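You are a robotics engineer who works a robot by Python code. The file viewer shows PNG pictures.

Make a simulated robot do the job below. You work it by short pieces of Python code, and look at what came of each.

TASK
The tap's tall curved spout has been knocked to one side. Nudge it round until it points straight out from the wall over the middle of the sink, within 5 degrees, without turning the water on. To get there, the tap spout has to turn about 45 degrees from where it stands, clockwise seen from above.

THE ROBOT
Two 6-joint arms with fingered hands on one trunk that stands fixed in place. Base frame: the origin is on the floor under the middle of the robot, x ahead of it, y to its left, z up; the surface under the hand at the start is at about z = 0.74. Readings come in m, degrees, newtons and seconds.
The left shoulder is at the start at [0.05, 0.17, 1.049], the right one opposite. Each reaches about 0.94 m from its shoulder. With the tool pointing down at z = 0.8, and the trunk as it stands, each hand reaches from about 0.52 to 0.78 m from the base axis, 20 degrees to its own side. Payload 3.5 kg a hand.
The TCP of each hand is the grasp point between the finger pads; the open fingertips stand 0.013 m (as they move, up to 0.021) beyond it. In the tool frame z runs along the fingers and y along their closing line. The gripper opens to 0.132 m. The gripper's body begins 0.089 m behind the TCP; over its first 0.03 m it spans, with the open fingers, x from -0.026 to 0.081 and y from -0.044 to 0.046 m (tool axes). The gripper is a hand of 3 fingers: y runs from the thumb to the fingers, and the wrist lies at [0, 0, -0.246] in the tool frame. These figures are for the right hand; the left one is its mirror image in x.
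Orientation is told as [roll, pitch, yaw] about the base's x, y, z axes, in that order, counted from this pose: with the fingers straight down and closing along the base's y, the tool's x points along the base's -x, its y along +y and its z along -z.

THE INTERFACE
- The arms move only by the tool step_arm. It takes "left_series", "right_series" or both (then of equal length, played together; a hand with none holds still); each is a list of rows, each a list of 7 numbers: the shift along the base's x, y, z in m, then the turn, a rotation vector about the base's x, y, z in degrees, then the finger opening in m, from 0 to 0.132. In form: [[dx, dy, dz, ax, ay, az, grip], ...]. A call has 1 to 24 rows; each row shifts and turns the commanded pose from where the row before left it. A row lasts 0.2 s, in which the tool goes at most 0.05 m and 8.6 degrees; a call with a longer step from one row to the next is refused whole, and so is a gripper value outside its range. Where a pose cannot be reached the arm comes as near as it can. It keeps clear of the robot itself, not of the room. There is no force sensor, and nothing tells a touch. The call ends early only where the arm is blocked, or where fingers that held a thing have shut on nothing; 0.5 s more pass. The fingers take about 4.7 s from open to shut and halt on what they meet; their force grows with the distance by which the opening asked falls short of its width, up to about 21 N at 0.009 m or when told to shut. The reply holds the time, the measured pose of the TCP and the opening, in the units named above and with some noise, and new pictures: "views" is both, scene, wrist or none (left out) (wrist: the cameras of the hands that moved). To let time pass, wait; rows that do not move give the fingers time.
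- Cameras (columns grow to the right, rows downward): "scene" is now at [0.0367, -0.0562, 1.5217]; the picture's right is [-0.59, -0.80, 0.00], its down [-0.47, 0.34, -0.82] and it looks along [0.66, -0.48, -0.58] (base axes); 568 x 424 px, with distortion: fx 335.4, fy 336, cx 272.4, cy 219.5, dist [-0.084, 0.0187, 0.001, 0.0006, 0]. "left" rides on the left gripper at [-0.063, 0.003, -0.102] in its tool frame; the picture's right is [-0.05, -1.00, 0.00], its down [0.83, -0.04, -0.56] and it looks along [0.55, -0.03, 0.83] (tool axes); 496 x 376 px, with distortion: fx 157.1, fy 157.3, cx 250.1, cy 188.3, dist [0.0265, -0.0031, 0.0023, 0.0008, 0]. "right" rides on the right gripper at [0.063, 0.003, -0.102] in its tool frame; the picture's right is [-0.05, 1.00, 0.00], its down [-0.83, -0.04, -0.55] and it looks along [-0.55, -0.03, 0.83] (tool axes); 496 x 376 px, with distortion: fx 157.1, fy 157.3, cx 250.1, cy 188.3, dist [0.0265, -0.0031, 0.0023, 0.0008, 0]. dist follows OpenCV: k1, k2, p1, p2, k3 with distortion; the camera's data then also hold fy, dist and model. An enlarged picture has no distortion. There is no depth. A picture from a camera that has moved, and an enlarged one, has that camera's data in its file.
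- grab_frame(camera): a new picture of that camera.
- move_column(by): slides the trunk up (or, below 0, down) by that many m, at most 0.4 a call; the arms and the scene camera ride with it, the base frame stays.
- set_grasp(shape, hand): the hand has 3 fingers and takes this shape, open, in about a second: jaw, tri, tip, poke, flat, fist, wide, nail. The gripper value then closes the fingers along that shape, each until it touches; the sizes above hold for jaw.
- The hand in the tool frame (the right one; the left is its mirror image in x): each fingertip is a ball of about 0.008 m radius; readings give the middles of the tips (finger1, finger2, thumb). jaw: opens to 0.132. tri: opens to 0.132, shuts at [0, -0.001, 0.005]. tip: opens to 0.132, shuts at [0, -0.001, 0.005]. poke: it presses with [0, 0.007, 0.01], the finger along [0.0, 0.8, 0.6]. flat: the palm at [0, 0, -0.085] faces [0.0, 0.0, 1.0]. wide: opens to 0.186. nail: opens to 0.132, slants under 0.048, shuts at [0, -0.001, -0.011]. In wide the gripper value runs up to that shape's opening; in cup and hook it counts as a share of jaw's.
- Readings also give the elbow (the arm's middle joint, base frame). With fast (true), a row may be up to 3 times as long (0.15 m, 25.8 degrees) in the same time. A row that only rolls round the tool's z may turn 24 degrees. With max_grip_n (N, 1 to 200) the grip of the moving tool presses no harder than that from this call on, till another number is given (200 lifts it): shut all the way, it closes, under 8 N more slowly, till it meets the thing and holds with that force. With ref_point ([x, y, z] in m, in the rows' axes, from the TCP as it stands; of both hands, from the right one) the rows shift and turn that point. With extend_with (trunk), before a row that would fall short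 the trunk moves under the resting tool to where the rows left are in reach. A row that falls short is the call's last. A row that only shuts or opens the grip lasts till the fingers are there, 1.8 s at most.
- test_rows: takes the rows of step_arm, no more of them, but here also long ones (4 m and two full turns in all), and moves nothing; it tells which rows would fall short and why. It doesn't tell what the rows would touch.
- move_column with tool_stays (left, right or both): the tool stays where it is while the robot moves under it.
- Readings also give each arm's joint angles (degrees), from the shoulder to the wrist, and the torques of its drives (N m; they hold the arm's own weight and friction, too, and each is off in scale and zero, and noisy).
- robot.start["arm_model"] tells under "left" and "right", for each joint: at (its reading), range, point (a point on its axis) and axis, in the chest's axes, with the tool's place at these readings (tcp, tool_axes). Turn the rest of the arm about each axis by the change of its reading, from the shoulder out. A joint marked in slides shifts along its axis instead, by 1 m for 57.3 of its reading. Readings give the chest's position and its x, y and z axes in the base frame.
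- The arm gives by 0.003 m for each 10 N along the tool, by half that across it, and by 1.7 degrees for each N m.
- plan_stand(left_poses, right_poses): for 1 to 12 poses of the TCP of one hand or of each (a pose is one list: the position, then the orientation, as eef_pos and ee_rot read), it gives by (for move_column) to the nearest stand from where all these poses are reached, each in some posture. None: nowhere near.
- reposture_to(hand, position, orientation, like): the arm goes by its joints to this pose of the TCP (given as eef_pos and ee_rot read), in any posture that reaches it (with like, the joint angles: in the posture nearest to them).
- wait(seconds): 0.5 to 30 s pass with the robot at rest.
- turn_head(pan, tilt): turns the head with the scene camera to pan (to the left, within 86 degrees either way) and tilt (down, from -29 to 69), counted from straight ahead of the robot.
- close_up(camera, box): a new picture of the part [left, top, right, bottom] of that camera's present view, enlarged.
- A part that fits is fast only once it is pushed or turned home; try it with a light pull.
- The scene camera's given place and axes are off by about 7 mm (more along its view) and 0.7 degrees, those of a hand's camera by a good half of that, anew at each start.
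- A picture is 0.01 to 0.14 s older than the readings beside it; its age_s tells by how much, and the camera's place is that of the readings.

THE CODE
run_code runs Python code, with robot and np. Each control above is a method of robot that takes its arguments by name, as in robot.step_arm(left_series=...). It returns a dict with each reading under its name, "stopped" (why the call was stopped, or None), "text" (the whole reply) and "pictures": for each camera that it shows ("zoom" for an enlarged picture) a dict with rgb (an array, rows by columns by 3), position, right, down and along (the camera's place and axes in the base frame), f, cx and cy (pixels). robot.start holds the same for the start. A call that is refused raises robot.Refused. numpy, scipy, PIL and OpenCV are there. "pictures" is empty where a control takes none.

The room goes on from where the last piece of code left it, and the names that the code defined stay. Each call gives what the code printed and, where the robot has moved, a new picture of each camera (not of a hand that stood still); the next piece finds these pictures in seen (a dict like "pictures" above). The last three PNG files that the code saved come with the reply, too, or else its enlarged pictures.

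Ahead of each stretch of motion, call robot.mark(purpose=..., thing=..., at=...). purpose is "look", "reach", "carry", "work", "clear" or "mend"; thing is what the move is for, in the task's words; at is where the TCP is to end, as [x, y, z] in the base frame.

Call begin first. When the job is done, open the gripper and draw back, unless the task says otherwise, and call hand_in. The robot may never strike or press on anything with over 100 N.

Request:
begin()

```text
The code runs in /workdir/runs/start0.
time_s: 0.0
left_eef_pos: [0.6836, 0.17, 1.088]
left_ee_rot: [0.0, 0.1, 0.1]
left_grip_width: 0.1318
left_shape: jaw
left_fingertips: [[-0.0122, 0.0748, 0.0051], [0.0114, 0.0732, 0.0053], [0.0004, -0.0749, 0.0039]]
left_joint angles: [0.0, 114.4, 0.0, 15.7, 0.0, -114.4, 90.0]
left_joint torques: [-0.95, 15.69, -1.5, 11.41, 0.32, -0.26, 0.21]
left_elbow: [0.5906, 0.1695, 1.2943]
right_eef_pos: [0.6837, -0.1699, 1.0788]
right_ee_rot: [0.0, 0.0, 0.1]
right_grip_width: 0.1321
right_shape: jaw
right_fingertips: [[0.0113, 0.0737, 0.005], [-0.0122, 0.0744, 0.0051], [-0.0007, -0.0756, 0.0042]]
right_joint angles: [0.0, 113.7, 0.0, 15.5, 0.0, -113.7, -90.0]
right_joint torques: [-0.69, 15.94, -0.34, 10.97, -0.03, 0.18, 0.14]
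right_elbow: [0.5885, -0.1696, 1.286]
trunk travel left (down, up): [-0.534, 0.176]
chest position: [0.0002, -0.0002, 1.0478]
chest axes: [[1.0, 0.0, -0.0004], [0.0, 1.0, 0.0], [0.0004, 0.0, 1.0]]
head pan, tilt: [-36.4, 35.3]
at 0 s; pictures: scene, right, left
```

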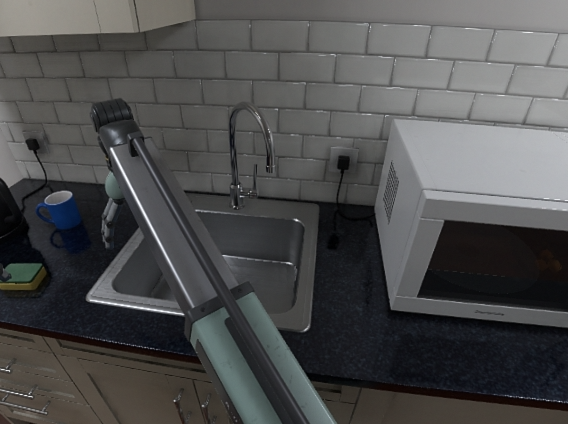

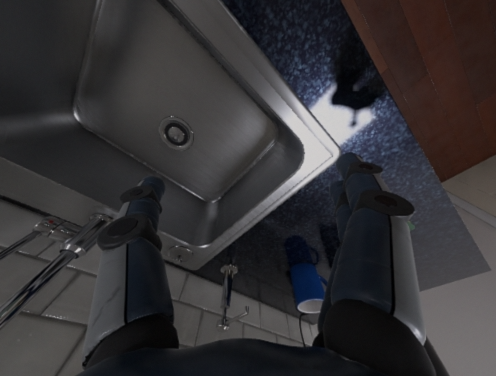

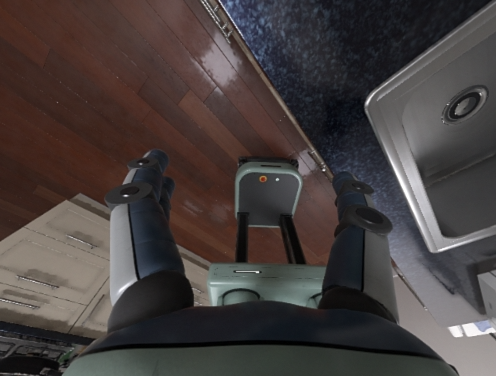

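```python
import cv2
from PIL import Image
print(robot.start.keys())
for k,v in robot.start['pictures'].items():
    print(k,{a:b for a,b in v.items() if a!='rgb'})
print(robot.start['arm_model'])
z=robot.close_up(camera='scene',box=[190,85,330,225])
print(z['text'])
Z1=z['pictures']['zoom']
print({a:b for a,b in Z1.items() if a!='rgb'}, Z1['rgb'].shape)
Image.fromarray(Z1['rgb']).save('z1.png')
Image.fromarray(robot.start['pictures']['scene']['rgb']).resize((1136*1,848),Image.LANCZOS).save('s.png')
Image.fromarray(robot.start['pictures']['right']['rgb']).resize((992,752),Image.LANCZOS).save('r.png')
```

```text
dict_keys(['stopped', 'text', 'time_s', 'left_eef_pos', 'left_ee_rot', 'left_grip_width', 'left_shape', 'left_fingertips', 'left_joint angles', 'left_joint torques', 'left_elbow', 'right_eef_pos', 'right_ee_rot', 'right_grip_width', 'right_shape', 'right_fingertips', 'right_joint angles', 'right_joint torques', 'right_elbow', 'trunk travel left (down, up)', 'chest position', 'chest axes', 'head pan, tilt', 'pictures', 'arm_model'])
scene {'position': array([ 0.0367, -0.0562,  1.5217]), 'right': array([-5.939e-01, -8.046e-01,  2.000e-04]), 'down': array([-0.4657,  0.3435, -0.8156]), 'along': array([ 0.6561, -0.4845, -0.5786]), 'f': 335.4, 'cx': 272.4, 'cy': 219.5, 'fy': 336.0, 'dist': array([-0.084 ,  0.0187,  0.001 ,  0.0006,  0.    ]), 'model': 'radial', 'age_s': 0.084}
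right {'position': array([ 0.6197, -0.1673,  1.1813]), 'right': array([5.210e-02, 9.986e-01, 1.000e-04]), 'down': array([ 0.831 , -0.0435,  0.5547]), 'along': array([ 0.5539, -0.0288, -0.8321]), 'f': 157.1, 'cx': 250.1, 'cy': 188.3, 'fy': 157.3, 'dist': array([ 0.0265, -0.0031,  0.0023,  0.0008,  0.    ]), 'model': 'radial', 'age_s': 0.101}
left {'position': array([0.7455, 0.1728, 1.1922]), 'right': array([ 5.160e-02, -9.986e-01,  9.000e-04]), 'down': array([-0.8299, -0.0424,  0.5561]), 'along': array([-0.5554, -0.0295, -0.8311]), 'f': 157.1, 'cx': 250.1, 'cy': 188.3, 'fy': 157.3, 'dist': array([ 0.0265, -0.0031,  0.0023,  0.0008,  0.    ]), 'model': 'radial', 'age_s': 0.098}
{'left': {'at': [-0.01, 114.43, 0.01, 15.73, -0.02, -114.41, 90.01], 'range': [[-107.0, 107.0], [38.0, 138.0], [0.0, 0.0], [0.0, 16.0], [-164.0, 164.0], [-115.0, 115.0], [-172.0, 172.0]], 'point': [[0.0496, 0.17, -0.1293], [0.0496, 0.17, 0.0007], [0.3227, 0.17, 0.1249], [0.5908, 0.1699, 0.2468], [0.5908, 0.1699, 0.2468], [0.6818, 0.1699, 0.2882], [0.6818, 0.1699, 0.2232]], 'axis': [[-0.0004, 0.0, 1.0], [-0.0001, -1.0, 0.0], [0.0, 0.0, 0.0], [0.9103, -0.0001, 0.414], [-0.9103, 0.0001, -0.414], [0.0, -1.0, -0.0003], [-0.0007, -0.0003, 1.0]], 'slides': [False, False, False, True, False, False, False], 'tcp': [0.682, 0.17, 0.0419], 'tool_axes': [[-1.0, -0.0002, -0.0007], [-0.0002, 1.0, 0.0003], [0.0007, 0.0003, -1.0]]}, 'right': {'at': [0.0, 113.73, 0.0, 15.49, 0.0, -113.74, -90.0], 'range': [[-107.0, 107.0], [38.0, 138.0], [0.0, 0.0], [0.0, 16.0], [-164.0, 164.0], [-115.0, 115.0], [-172.0, 172.0]], 'point': [[0.0496, -0.17, -0.1293], [0.0496, -0.17, 0.0007], [0.3242, -0.17, 0.1216], [0.5899, -0.17, 0.2386], [0.5899, -0.17, 0.2386], [0.6814, -0.17, 0.2789], [0.6815, -0.17, 0.2139]], 'axis': [[0.0004, 0.0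, -1.0], [0.0, -1.0, 0.0], [0.0, 0.0, 0.0], [0.9153, 0.0, 0.4029], [0.9153, 0.0, 0.4029], [-0.0001, -1.0, 0.0001], [0.0004, -0.0001, -1.0]], 'slides': [False, False, False, True, False, False, False], 'tcp': [0.6815, -0.17, 0.0325], 'tool_axes': [[-1.0, 0.0001, -0.0004], [0.0001, 1.0, -0.0001], [0.0004, -0.0001, -1.0]]}}
2.96 times; it has an f, cx and cy of its own
{'position': array([ 0.0367, -0.0562,  1.5217]), 'right': array([-5.939e-01, -8.046e-01,  2.000e-04]), 'down': array([-0.4657,  0.3435, -0.8156]), 'along': array([ 0.6561, -0.4845, -0.5786]), 'f': 991.7, 'cx': 321.6, 'cy': 405.0, 'age_s': 0.084} (421, 568, 3)
at 0 s; pictures: z1.png, s.png, r.png
```

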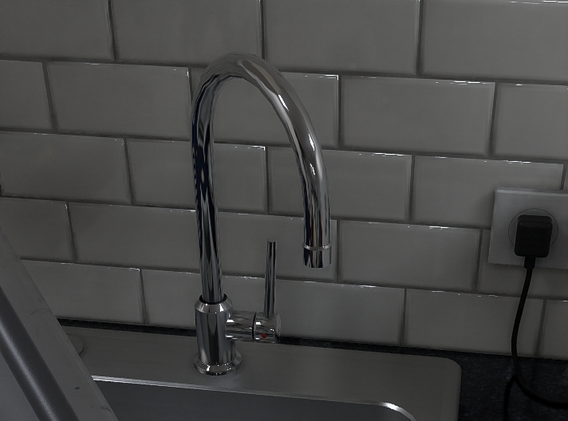

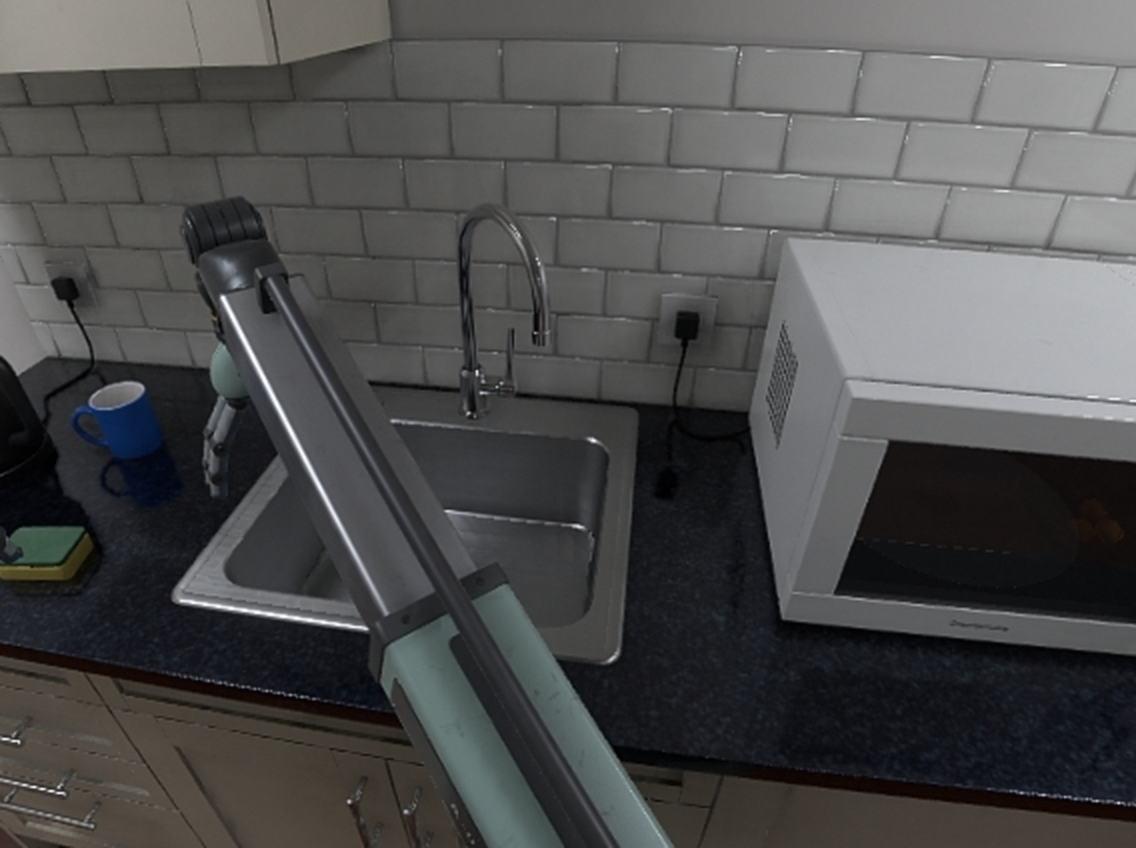

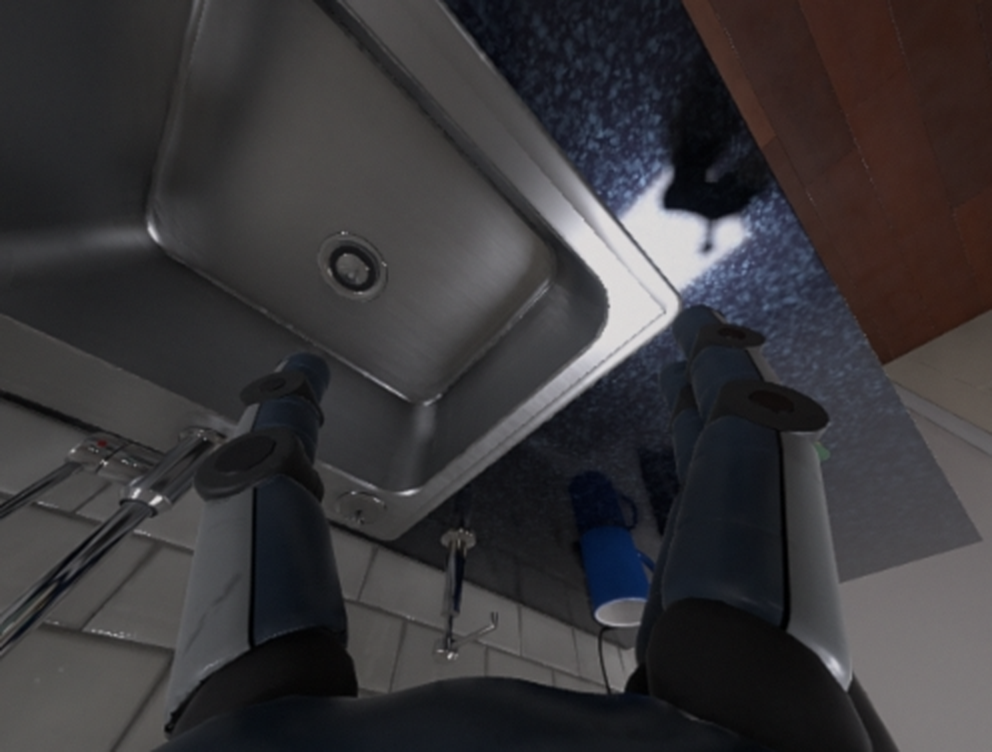

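```python
def ray(p,u,v):
    f=p['f']; fy=p.get('fy',f)
    K=np.array([[f,0,p['cx']],[0,fy,p['cy']],[0,0,1.]])
    d=p.get('dist',None)
    if d is None: d=np.zeros(5)
    x,y=cv2.undistortPointsIter(np.array([[[u,v]]],float),K,np.array(d,float),None,None,(3,50,1e-9))[0,0]
    r=np.array(p['right'])*x+np.array(p['down'])*y+np.array(p['along'])
    return np.array(p['position']),r/np.linalg.norm(r)
def proj(p,X):
    X=np.atleast_2d(X)-np.array(p['position'])
    c=np.stack([X@p['right'],X@p['down'],X@p['along']],1)
    f=p['f']; fy=p.get('fy',f)
    K=np.array([[f,0,p['cx']],[0,fy,p['cy']],[0,0,1.]])
    d=p.get('dist',None)
    if d is None: d=np.zeros(5)
    return cv2.projectPoints(c,np.zeros(3),np.zeros(3),K,np.array(d,float))[0][:,0]
def tri(*rs):
    A=np.zeros((3,3));b=np.zeros(3)
    for o,d in rs:
        M=np.eye(3)-np.outer(d,d);A+=M;b+=M@o
    X=np.linalg.solve(A,b)
    return X,[np.linalg.norm(np.cross(X-o,d)) for o,d in rs]
def onz(p,u,v,z):
    o,d=ray(p,u,v);return o+d*(z-o[2])/d[2]
S0=robot.start['pictures']['scene'];R0=robot.start['pictures']['right'];L0=robot.start['pictures']['left']
np.set_printoptions(precision=4,suppress=True)
print('corner',tri(ray(S0,86.5,299),ray(R0,340,151),ray(L0,364.5,103)))
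print('red',tri(ray(Z1,263,336),ray(R0,51,221.5)))
print('collar top',tri(ray(Z1,212,298),ray(R0,69,252)))
print('base',tri(ray(Z1,217,367),ray(R0,101,220)))
z=robot.close_up(camera='right',box=[0,180,160,340]);ZR=z['pictures']['zoom']
Image.fromarray(ZR['rgb']).save('zr.png')
z=robot.close_up(camera='scene',box=[205,150,295,220]);Z2=z['pictures']['zoom']
Image.fromarray(Z2['rgb']).save('z2.png')
z=robot.close_up(camera='scene',box=[205,95,295,180]);Z3=z['pictures']['zoom']
Image.fromarray(Z3['rgb']).save('z3.png')
```

```text
corner (array([ 0.7288, -0.0102,  0.909 ]), [np.float64(0.002148610378450506), np.float64(0.0021946577981324248), np.float64(0.002767701788044131)])
red (array([ 0.8208, -0.5555,  0.9582]), [np.float64(0.0017472077069160558), np.float64(0.0017472077069162683)])
collar top (array([ 0.8703, -0.5233,  0.9924]), [np.float64(0.0003953667271610957), np.float64(0.00039536672716070266)])
base (array([ 0.8617, -0.5189,  0.9135]), [np.float64(0.0041746165719967945), np.float64(0.004174616571996706)])
at 0 s; pictures: zr.png, z2.png, z3.png
```

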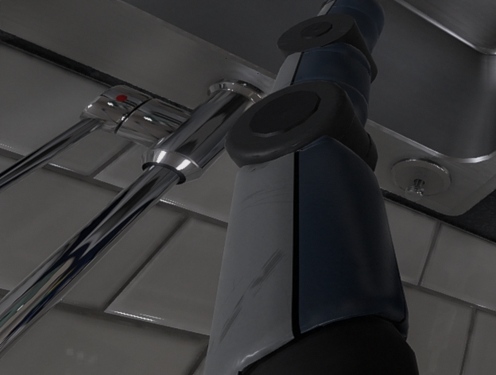

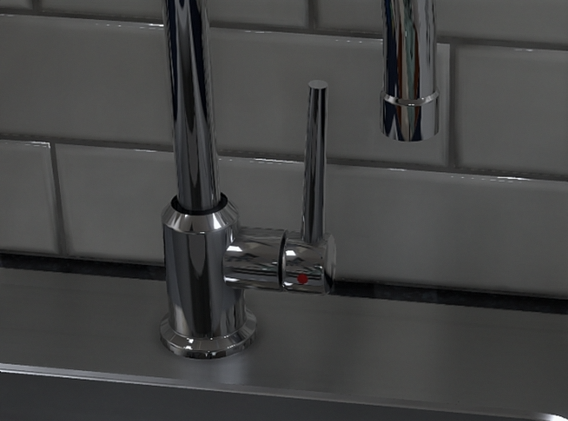

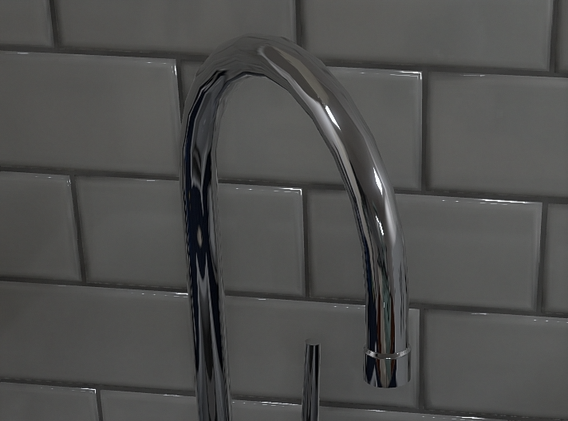

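```python
def hd(p,a,b,z=0.905):
    A=onz(p,*a,z);B=onz(p,*b,z);d=B-A
    return A,B,np.degrees(np.arctan2(d[1],d[0]))
print('counter front',hd(S0,(1136/2,803/2),(0,641/2),0.9))
print('sink front',hd(S0,(600/2,663/2),(182/2,604/2)))
print('sink back',hd(S0,(630/2,406/2),(380/2,387/2)))
print('sink right',hd(S0,(638/2,415/2),(621/2,650/2)))
print('sink left',hd(S0,(277/2,456/2),(174/2,592/2)))
print('R sink front',hd(R0,(443/2,0),(677/2,290/2)))
print('R sink left',hd(R0,(400/2,537/2),(672/2,320/2)))
print('R counter',hd(R0,(683/2,0),(980/2,540/2),.9))
print('L sink front',hd(L0,(496,8),(370,93)))
print('tiles',hd(S0,(1136/2,66/2),(395/2,39/2),1.35))
print('drain',tri(ray(R0,176,133),ray(L0,465,104)))
# bird's-eye
def bird(p,z,x0=.3,x1=1.2,y0=-1.0,y1=.2,s=800):
    ys=np.arange(y1,y0,-1/s);xs=np.arange(x1,x0,-1/s)
    Y,X=np.meshgrid(ys,xs)
    P=np.stack([X.ravel(),Y.ravel(),np.full(X.size,z)],1)
    uv=proj(p,P).reshape(X.shape+(2,)).astype(np.float32)
    return cv2.remap(p['rgb'],uv[...,0],uv[...,1],cv2.INTER_CUBIC)
Image.fromarray(bird(S0,.906)).save('b.png')
Image.fromarray(bird(R0,.906)).save('b2.png')
```

```text
counter front (array([-0.0693, -0.6748,  0.9   ]), array([0.7934, 0.1804, 0.9   ]), np.float64(44.748302372666224))
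sink front (array([ 0.3623, -0.3713,  0.905 ]), array([ 0.7201, -0.0165,  0.905 ]), np.float64(44.76304033929168))
sink back (array([ 0.7279, -0.7477,  0.905 ]), array([ 1.0414, -0.4302,  0.905 ]), np.float64(45.3591200856182))
sink right (array([ 0.6991, -0.7396,  0.905 ]), array([ 0.3615, -0.401 ,  0.905 ]), np.float64(134.92739399347647))
sink left (array([ 0.9468, -0.2105,  0.905 ]), array([ 0.7461, -0.0126,  0.905 ]), np.float64(135.4161999603143))
R sink front (array([ 0.5398, -0.1964,  0.905 ]), array([ 0.7196, -0.0158,  0.905 ]), np.float64(45.14953298130625))
R sink left (array([ 1.0975, -0.3503,  0.905 ]), array([ 0.7482, -0.013 ,  0.905 ]), np.float64(136.0021880935566))
R counter (array([ 0.5465, -0.0562,  0.9   ]), array([1.14  , 0.5359, 0.9   ]), np.float64(44.92990792098768))
L sink front (array([ 0.8317, -0.1197,  0.905 ]), array([ 0.74  , -0.0128,  0.905 ]), np.float64(130.59184287346716))
tiles (array([ 0.7676, -2.9357,  1.35  ]), array([ 2.4957, -1.2166,  1.35  ]), np.float64(44.851181098263986))
drain (array([ 0.7238, -0.3808,  0.7241]), [np.float64(0.0022508538133687054), np.float64(0.002250853813368399)])
at 0 s; pictures: b.png, b2.png
```

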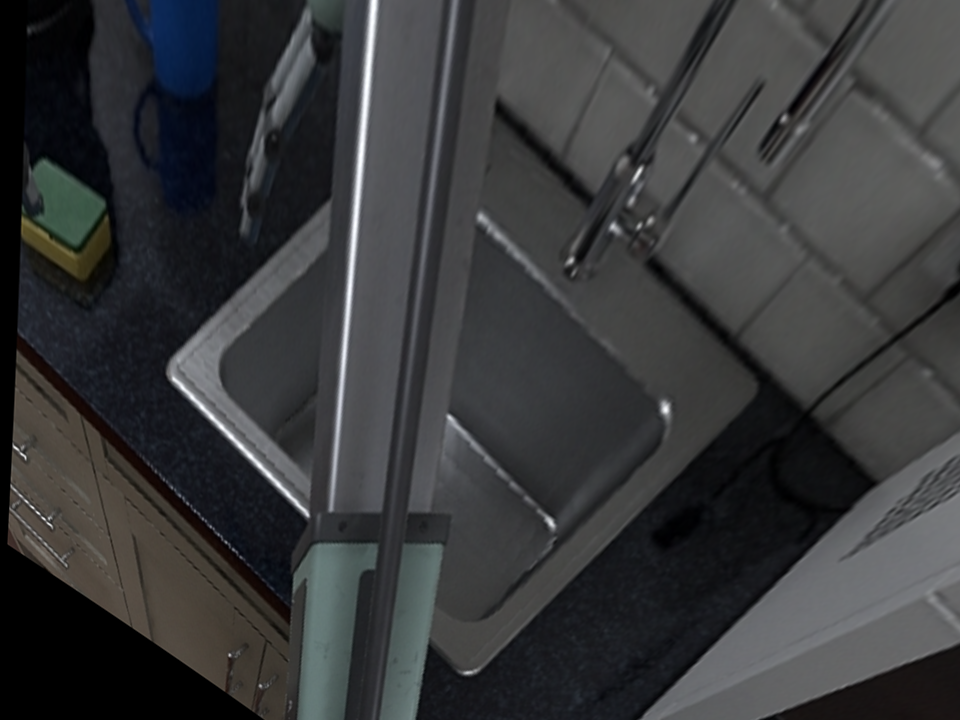

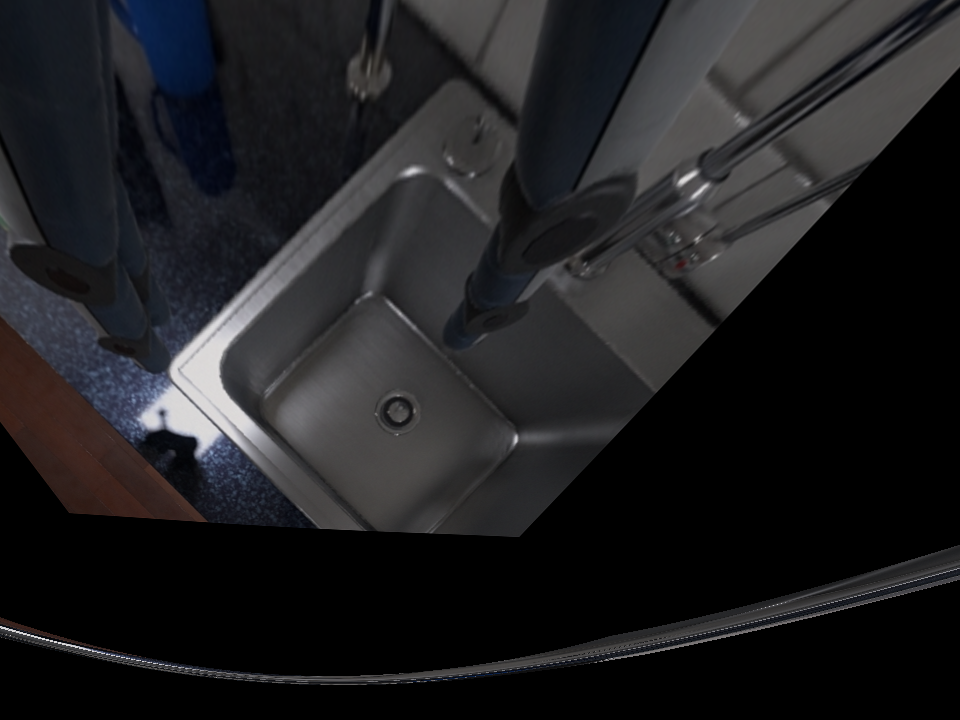

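```python
AX=np.array([0.869,-0.5225])
def onplane(p,u,v,hdg,AX=AX):
    o,d=ray(p,u,v);h=np.radians(hdg);n=np.array([-np.sin(h),np.cos(h),0]);e=np.array([np.cos(h),np.sin(h),0])
    A=np.array([*AX,0]);t=((A-o)@n)/(d@n);X=o+t*d
    return np.array([(X-A)@e,X[2]])
pts=[(212,410),(206,300),(200,200),(200,130),(210,85),(232,58),(258,53),(295,72),(335,118),(368,180),(385,260),(387,330),(387,353),(387,381)]
for h in (175,180,185):
    print(h,[tuple(np.round(onplane(Z3,*q,h),3).tolist()) for q in pts])
def enh(a,g=0.6):
    return (255*(a/255.)**g).astype(np.uint8)
Image.fromarray(enh(Z3['rgb'])).resize((1136,842),Image.LANCZOS).save('z3.png')
Image.fromarray(enh(Z2['rgb'])).resize((1136,842),Image.LANCZOS).save('z2.png')
Image.fromarray(enh(ZR['rgb'])).resize((992,750),Image.LANCZOS).save('zr.png')
print(Z3['rgb'].shape,Z2['rgb'].shape,ZR['rgb'].shape,Z3['f'],Z2['f'],ZR['f'])
```

```text
175 [(-0.001, 1.012), (0.002, 1.091), (0.003, 1.157), (0.01, 1.202), (0.028, 1.233), (0.059, 1.256), (0.09, 1.266), (0.131, 1.267), (0.172, 1.255), (0.203, 1.233), (0.219, 1.197), (0.221, 1.16), (0.221, 1.147), (0.221, 1.131)]
180 [(-0.001, 1.012), (0.001, 1.091), (0.003, 1.157), (0.009, 1.201), (0.024, 1.231), (0.05, 1.253), (0.077, 1.262), (0.113, 1.261), (0.149, 1.246), (0.178, 1.222), (0.192, 1.184), (0.194, 1.145), (0.194, 1.131), (0.194, 1.114)]
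185 [(-0.001, 1.012), (0.001, 1.091), (0.003, 1.157), (0.008, 1.201), (0.021, 1.23), (0.044, 1.251), (0.068, 1.259), (0.1, 1.256), (0.133, 1.239), (0.159, 1.213), (0.172, 1.173), (0.174, 1.132), (0.174, 1.118), (0.174, 1.101)]
(421, 568, 3) (421, 568, 3) (375, 496, 3) 1625.6 2007.8 379.4
at 0 s; pictures: z3.png, z2.png, zr.png
```

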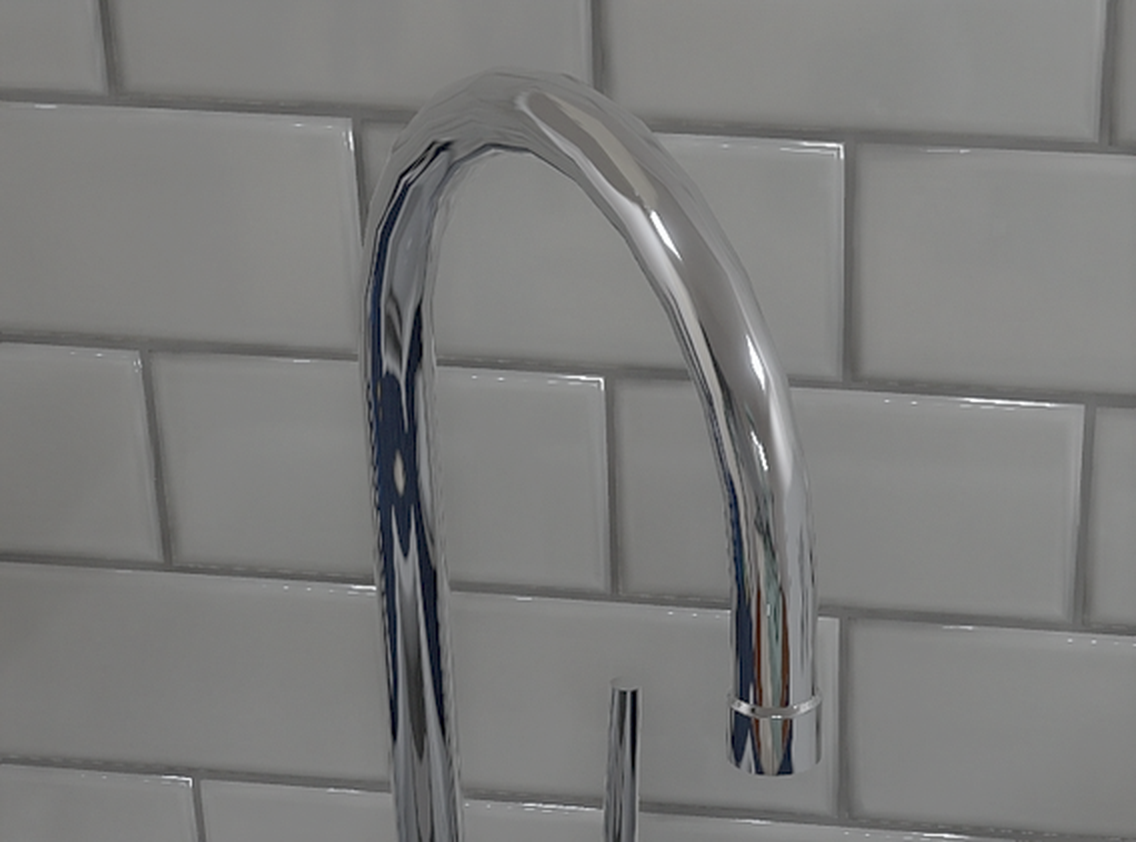

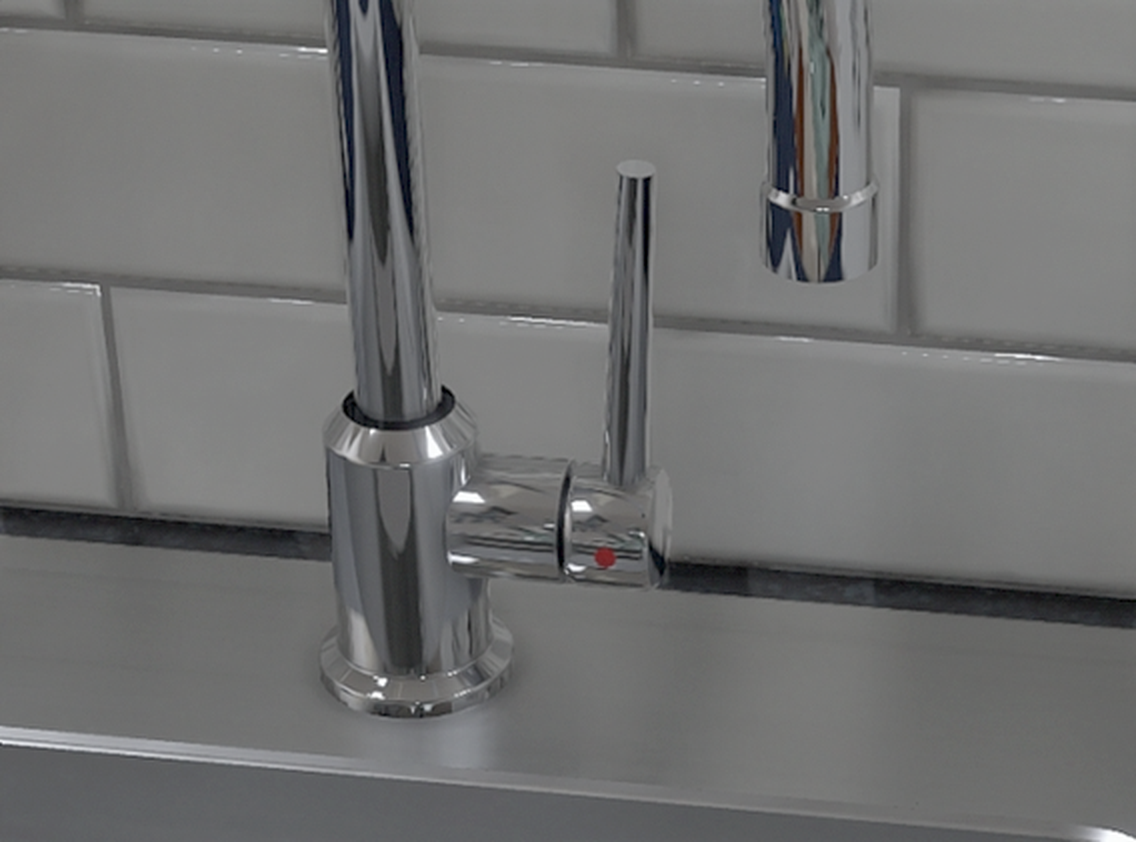

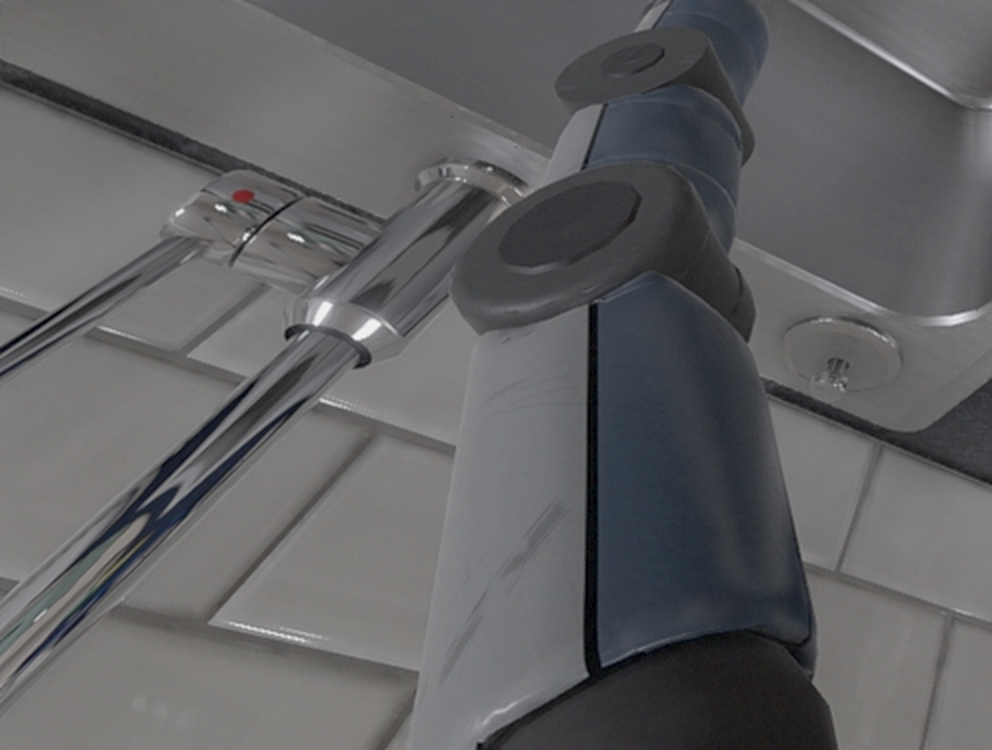

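```python
from scipy.spatial.transform import Rotation as Rot
B0=np.diag([-1.,1,-1])
def Rtool(rpy): return Rot.from_euler('xyz',rpy,degrees=True).as_matrix()@B0
st=robot.start
P0=np.array(st['right_eef_pos']);Rt0=Rtool(st['right_ee_rot'])
def tool_hit(p,u,v,x,P,R):
    o,d=ray(p,u,v);o=R.T@(o-P);d=R.T@d
    return o+d*(x-o[0])/d[0]
print('tip proj',proj(R0,P0+Rt0@np.array([0,-.0756,.004])),proj(R0,P0+Rt0@np.array([0.0113,.0737,.005])))
for x in (0.009,0.012):
    print(x,tool_hit(R0,134,193,x,P0,Rt0),tool_hit(R0,121,227,x,P0,Rt0),tool_hit(R0,130,335,x,P0,Rt0))
z=robot.close_up(camera='right',box=[40,160,240,376]);
Image.fromarray(enh(z['pictures']['zoom']['rgb'])).resize((992,750),Image.LANCZOS).save('zr.png')
# wall and cabinet
n=np.array([-1,1,0])/2**.5
W=onz(Z2,500,293,0.9);print('wall pt',W,(np.array([*AX,0])-W)@n)
def onwall(p,u,v,off=0):
    o,d=ray(p,u,v);return o+d*((W+off*n-o)@n)/(d@n)
c=onwall(S0,196,19);print('cab back',c,'front',onz(S0,139,31.5,c[2]))
print('microwave',onz(S0,391,309,.91),onz(S0,375,208,.91))
print('lever top',onplane(Z2,318,84,225))
```

```text
tip proj [[156.4908 185.4412]] [[350.6242 162.4747]]
0.009 [ 0.009 -0.075 -0.019] [ 0.009  -0.063  -0.0484] [ 0.009  -0.0326 -0.088 ]
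0.012 [ 0.012  -0.0708 -0.0236] [ 0.012  -0.0594 -0.0513] [ 0.012  -0.0307 -0.0888]
wall pt [ 0.8158 -0.6905  0.9   ] 0.0812101653313213
cab back [ 0.9999 -0.5064  1.4559] front [ 0.7863 -0.2805  1.4559]
microwave [ 0.2794 -0.5772  0.91  ] [ 0.5804 -0.8836  0.91  ]
lever top [0.0683 1.0671]
at 0 s; pictures: zr.png
```

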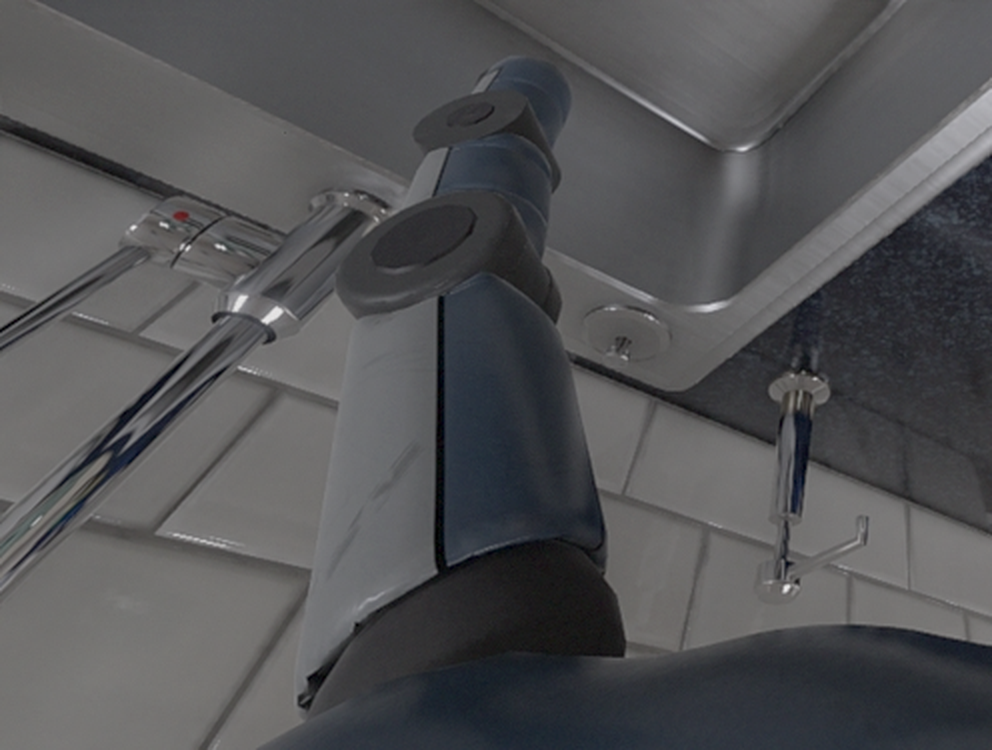

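```python
def nozzle(h,r=0.194,z=1.15,AX=AX):
    return np.array([AX[0]+r*np.cos(np.radians(h)),AX[1]+r*np.sin(np.radians(h)),z])
RPY=[0,-60,-30];RT=Rtool(RPY)
e=np.array([np.cos(np.radians(-30)),np.sin(np.radians(-30)),0]);l=RT[:,1]
def ease(n):
    t=np.linspace(0,1,n+1);return (1-np.cos(np.pi*t))/2
def rows_line(Pa,Ra,Pb,Rb,n,g=0.132):
    rv=Rot.from_matrix(Rb@Ra.T).as_rotvec(degrees=True)
    return [[*((Pb-Pa)*d),*(rv*d),g] for d in np.diff(ease(n))]
def L(rows): return [[float(x) for x in r] for r in rows]
Ppre=nozzle(180)+0.037*l-0.055*e
rows=L(rows_line(P0,Rt0,Ppre,RT,14))
print(Ppre,max(np.linalg.norm(r[:3]) for r in rows),max(np.linalg.norm(r[3:6]) for r in rows))
off=RT@np.array([0,-0.0545,-0.006])
ps=[Ppre]+[nozzle(h)-off for h in (185,170,155,145,135)]
more=[[*(b-a),0,0,0,.132] for a,b in zip(ps,ps[1:])]+[[*(-0.1*e),0,0,0,.132]]
print(robot.test_rows(right_series=rows+L(more))['text'])
```

```text
[ 0.6459 -0.463   1.15  ] 0.03381716001351303 7.398025133469284
every row is in reach
right fingertips at the last pose, as now bent (base frame): [[0.711, -0.226, 1.135], [0.721, -0.232, 1.156], [0.64, -0.358, 1.146]]
at 0 s; pictures: scene
```

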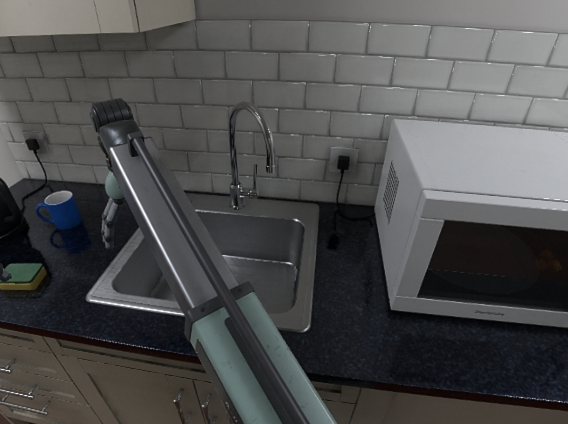

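```python
robot.mark(purpose='reach',thing='tap spout',at=Ppre.tolist())
r1=robot.step_arm(right_series=rows)
print(r1['text'])
```

```text
time_s: 4.0
left_eef_pos: [0.6838, 0.1697, 1.0882]
left_ee_rot: [0.0, 0.1, 0.1]
left_grip_width: 0.1318
left_shape: jaw
left_fingertips: [[-0.0122, 0.0748, 0.0051], [0.0114, 0.0732, 0.0053], [0.0004, -0.0749, 0.0039]]
left_joint angles: [0.0, 114.4, 0.0, 15.8, 0.0, -114.4, 90.0]
left_joint torques: [-0.94, 15.43, -1.46, 12.03, 0.31, -0.26, 0.17]
left_elbow: [0.5914, 0.1693, 1.2944]
right_eef_pos: [0.6437, -0.4633, 1.1525]
right_ee_rot: [0.3, -60.0, -30.3]
right_grip_width: 0.1321
right_shape: jaw
right_fingertips: [[0.0113, 0.0737, 0.005], [-0.0122, 0.0744, 0.0051], [-0.0007, -0.0756, 0.0042]]
right_joint angles: [24.5, 116.7, 0.0, 4.8, -5.6, -56.9, -84.0]
right_joint torques: [-0.78, 12.59, -0.35, 12.13, -0.05, 0.99, 0.13]
right_elbow: [0.3775, -0.3206, 1.2295]
right joints allow a turn about the tool's z of: [250.0, -80.0]
trunk travel left (down, up): [-0.534, 0.176]
chest position: [-0.0, -0.0004, 1.0478]
chest axes: [[1.0, 0.0, -0.0002], [0.0, 1.0, 0.0002], [0.0002, -0.0002, 1.0]]
head pan, tilt: [-36.4, 35.3]
at 4 s; pictures: scene, right
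```

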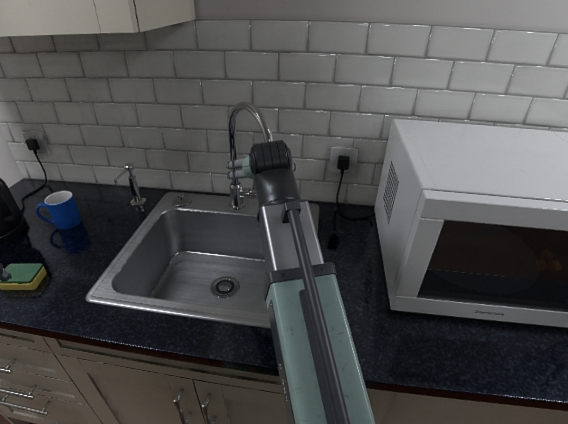

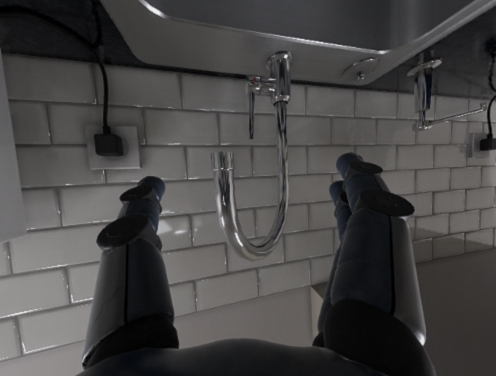

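```python
R1=seen['right'];S1=seen['scene']
z=robot.close_up(camera='right',box=[170,135,330,270]);ZA=z['pictures']['zoom']
z=robot.close_up(camera='right',box=[200,40,330,140]);ZB=z['pictures']['zoom']
def spout(h,r=0.194,zc=1.166,zn=1.114,AX=AX):
    pts=[(0,z) for z in np.linspace(.91,zc,12)]+[(r/2-r/2*np.cos(a),zc+r/2*np.sin(a)) for a in np.linspace(0,np.pi,19)]+[(r,z) for z in np.linspace(zc,zn,4)]
    return np.array([nozzle(h,a,b,AX) for a,b in pts])
def over(p,X,name,s=2):
    im=cv2.resize(enh(p['rgb']),None,fx=s,fy=s,interpolation=cv2.INTER_CUBIC)
    for u,v in proj(p,X):
        cv2.circle(im,(int(round((u+.5)*s-.5)),int(round((v+.5)*s-.5))),2,(255,255,0),-1)
    Image.fromarray(im).save(name)
over(ZA,spout(180),'a.png');over(ZB,spout(180),'b.png');over(Z3,spout(180),'c.png')
print(ZA['position'],R1['position'])
```

```text
[ 0.541  -0.4012  1.1476] [ 0.541  -0.4012  1.1476]
at 4 s; pictures: a.png, b.png, c.png
```

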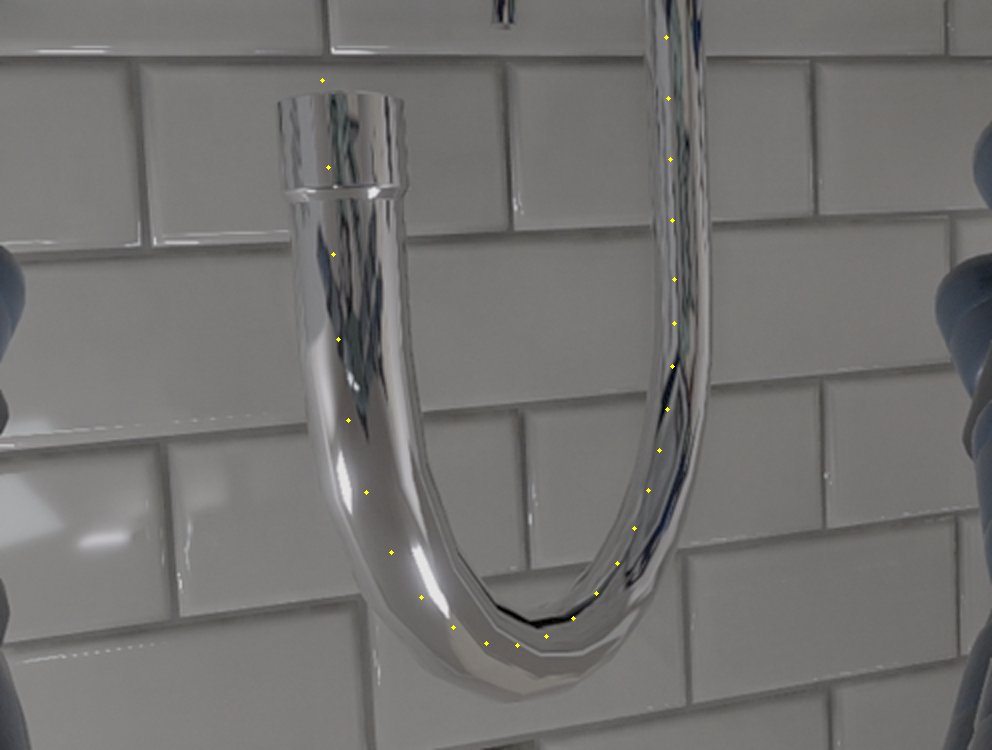

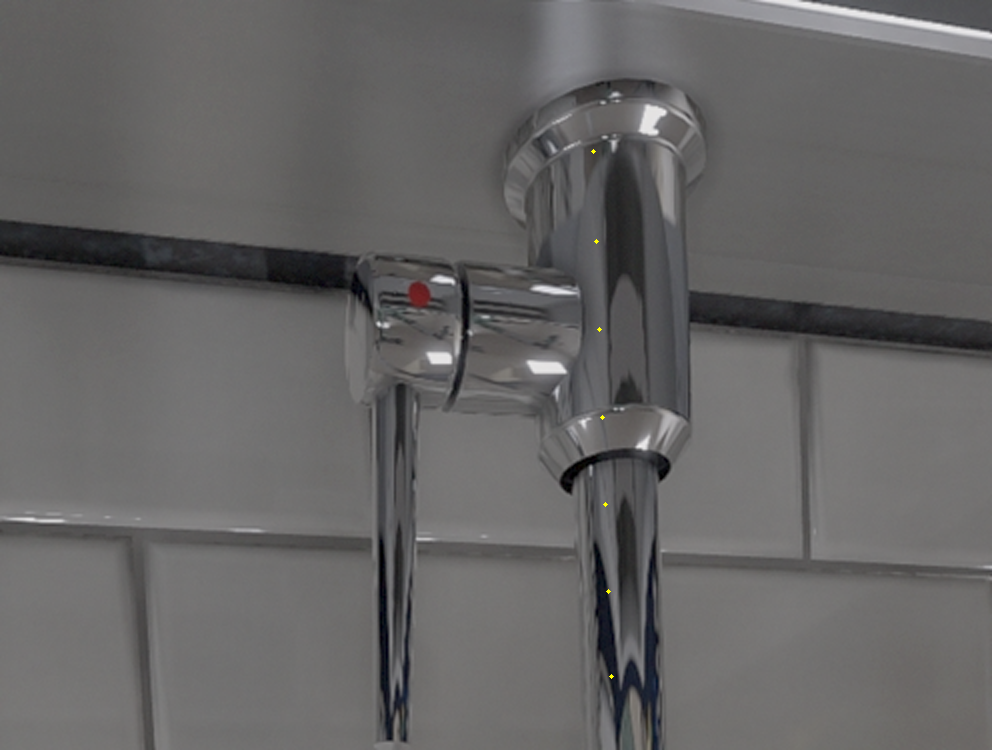

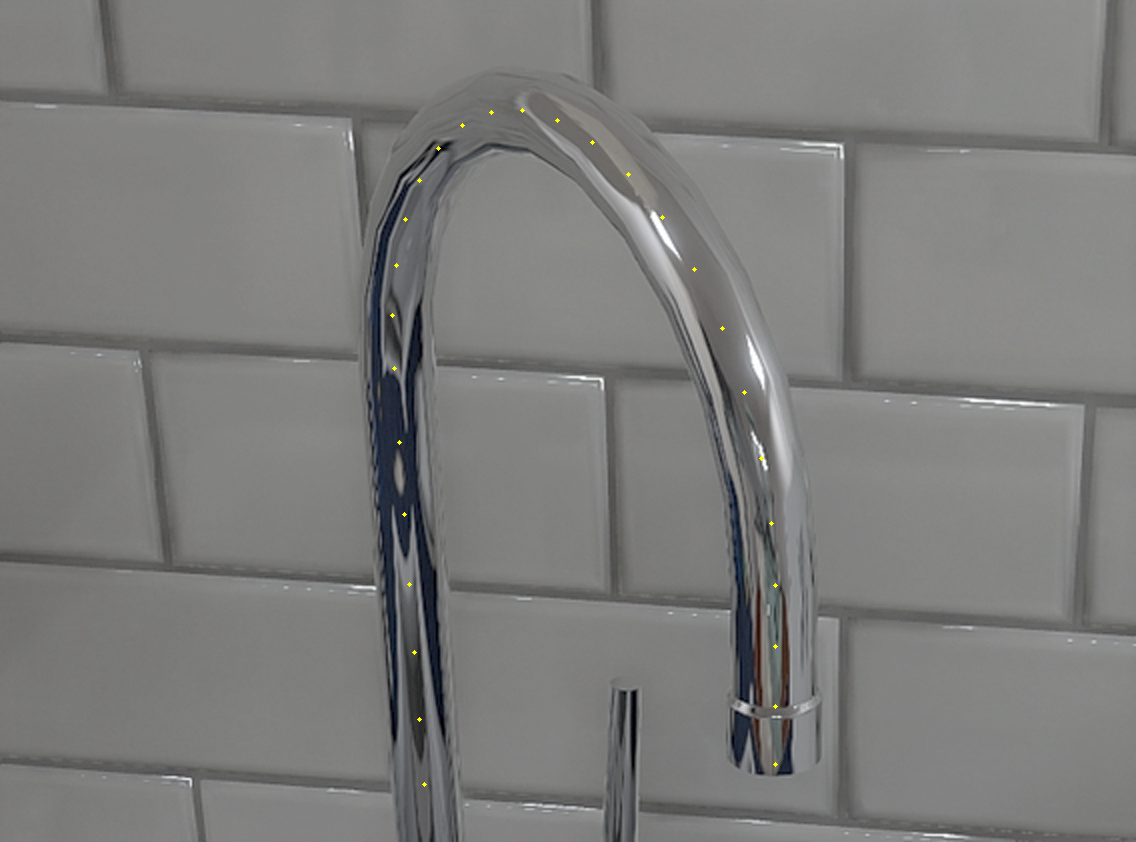

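```python
from scipy.optimize import least_squares
def adj(p,c):
    M=np.stack([p['right'],p['down'],p['along']],1)
    M2=M@Rot.from_rotvec(c[3:],degrees=True).as_matrix()
    q=dict(p);q['position']=np.array(p['position'])+M@c[:3];q['right'],q['down'],q['along']=M2.T
    return q
h2=lambda u,v:((u+.5)/2-.5,(v+.5)/2-.5)
def dense(h,r,zc,zn,AX):
    pts=[(0,z) for z in np.linspace(.88,zc,12)[:-1]]+[(r/2-r/2*np.cos(a),zc+r/2*np.sin(a)) for a in np.linspace(0,np.pi,60)]+[(r,zn-.02)]
    return np.array([nozzle(h,a,b,AX) for a,b in pts])
def sd(poly,q):
    a=poly[:-1];d=np.diff(poly,axis=0);t=np.clip(((q-a)*d).sum(1)/(d*d).sum(1),0,1);c=a+t[:,None]*d
    i=np.argmin(np.linalg.norm(c-q,axis=1));w=q-c[i];return (d[i,0]*w[1]-d[i,1]*w[0])/np.linalg.norm(d[i])
curves=[('s',Z3,0,[(429,835),(410,590),(397,360),(402,240),(505,107),(628,172),(730,350),(770,500),(774,620)]),
('s',Z2,0,[(374,40),(395,350),(416,660)]),
('r',ZA,0,[(675,50),(681,215),(680,370),(552,660),(405,560),(363,420),(349,240)]),
('r',ZB,0,[(606,170),(617,520),(624,735)]),
('r',ZR,0,[(328,348),(185,490),(0,668)])]
feats=[('s',Z2,'red',(605,558)),('r',ZR,'red',(243,196)),('r',ZB,'red',(419,294)),
('s',Z2,'collar',(399,405)),('r',ZR,'collar',(329,347)),('r',ZB,'collar',(615,476)),
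('s',Z3,'ring0',(775,702)),('r',ZA,'ring0',(347,194)),
('s',Z2,'lev',(636,169)),('r',ZA,'lev',(504,27))]
def res(x):
    cs={'s':x[0:6],'r':x[6:12]};A=x[12:14];r,zc,zr,zcol=x[14:18];hs=x[24:]
    F={'red':x[18:21],'lev':x[21:24],'collar':np.array([*A,zcol])}
    for i,h in enumerate(hs):F['ring%d'%i]=nozzle(h,r,zr,A)
    o=list(x[0:3]/np.array([.004,.004,.007]))+list(x[3:6]/.45)+list(x[6:9]/.003)+list(x[9:12]/.3)
    for c,p,i,qs in curves:
        poly=proj(adj(p,cs[c]),dense(hs[i],r,zc,zr,A));sg=p['f']*(.0008 if c=='s' else .003)
        o+=[sd(poly,np.array(h2(*q)))/sg for q in qs]
    for c,p,nm,q in feats:
        sg=p['f']*(.0008 if c=='s' else .003)
        o+=list((proj(adj(p,cs[c]),F[nm])[0]-h2(*q))/sg)
    return np.array(o)
x0=np.array([0]*12+[*AX,.194,1.166,1.131,.99,.82,-.555,.958,.82,-.57,1.067,180.])
fit=least_squares(res,x0,x_scale='jac');x=fit.x
sg=np.sqrt(np.diag(np.linalg.inv(fit.jac.T@fit.jac)))
print(x[:12]);print(x[12:]);print(sg[12:]);print(np.round(fit.fun,1))
```

```text
[-0.0015  0.0002 -0.0018  0.1238 -0.1515 -0.0848 -0.0005 -0.0009  0.0003
 -0.0564  0.1229  0.1207]
[  0.8713  -0.5196   0.1972   1.1683   1.1364   0.995    0.8179  -0.5497
   0.9621   0.8231  -0.5668   1.0696 179.275 ]
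[0.003  0.0037 0.0034 0.0027 0.0022 0.0023 0.0032 0.004  0.0023 0.0055
 0.0048 0.003  0.5779]
[-0.4  0.1 -0.3  0.3 -0.3 -0.2 -0.2 -0.3  0.1 -0.2  0.4  0.4 -0.5 -1.
  0.4 -0.2  0.1  0.2 -0.  -0.8  0.4  0.7  0.3 -0.1 -0.1 -0.2  0.5 -0.5
  0.6 -0.2 -0.3 -0.4  0.   0.2  0.7 -0.6 -0.5  0.1  0.1  0.  -0.   0.1
  0.1 -0.3 -0.2  0.5  0.5  0.2 -0.2  0.1  0.2 -0.   0.1 -0.1  0.  -0.1
  0. ]
at 4 s; pictures: none, as the robot has not moved
```

```python
AX2=x[12:14].copy();RR=x[14]
off=RT@np.array([0,-0.056,-0.005])
def tcp_for(h): return nozzle(h,RR,1.156,AX2)-off
Pin=tcp_for(182.5)
robot.mark(purpose='reach',thing='tap spout',at=Pin.tolist())
r2=robot.step_arm(right_series=L(rows_line(Ppre,RT,Pin,RT,5)))
print(Pin,r2['right_eef_pos'],r2['right_ee_rot'],r2['stopped'])
assert r2['stopped'] is None and np.linalg.norm(np.array(r2['right_eef_pos'])-Pin)<.006
hs=182.5+(135.3-182.5)*ease(18)
ps=[tcp_for(h) for h in hs]
robot.mark(purpose='work',thing='tap spout',at=ps[-1].tolist())
r3=robot.step_arm(right_series=L([[*(b-a),0,0,0,.132] for a,b in zip(ps,ps[1:])]))
print(ps[-1]);print(r3['text'])
```

```text
[ 0.7061 -0.4818  1.1535] [0.7035, -0.4836, 1.1548] [0.3, -60.0, -30.3] None
[ 0.7629 -0.3346  1.1535]
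time_s: 9.3
left_eef_pos: [0.6839, 0.1698, 1.0881]
left_ee_rot: [0.0, 0.1, 0.1]
left_grip_width: 0.1318
left_shape: jaw
left_fingertips: [[-0.0122, 0.0748, 0.0051], [0.0114, 0.0732, 0.0053], [0.0004, -0.0749, 0.0039]]
left_joint angles: [0.0, 114.4, 0.0, 15.8, 0.0, -114.4, 90.0]
left_joint torques: [-0.96, 15.53, -1.5, 11.56, 0.31, -0.25, 0.19]
left_elbow: [0.5914, 0.1693, 1.2944]
right_eef_pos: [0.7601, -0.3341, 1.1546]
right_ee_rot: [0.3, -60.0, -30.3]
right_grip_width: 0.1313
right_shape: jaw
right_fingertips: [[0.0113, 0.0737, 0.005], [-0.0122, 0.0744, 0.0051], [-0.0007, -0.0756, 0.0042]]
right_joint angles: [6.3, 113.5, 0.0, 9.0, -24.2, -58.1, -64.1]
right_joint torques: [-1.42, 13.9, -0.46, 11.31, -0.3, 1.04, 0.17]
right_elbow: [0.4821, -0.216, 1.2394]
right joints allow a turn about the tool's z of: [230.0, -100.0]
trunk travel left (down, up): [-0.534, 0.176]
chest position: [0.0001, -0.0004, 1.0478]
chest axes: [[1.0, 0.0, -0.0003], [0.0, 1.0, 0.0001], [0.0003, -0.0001, 1.0]]
head pan, tilt: [-36.4, 35.3]
at 9 s; pictures: scene, right
```

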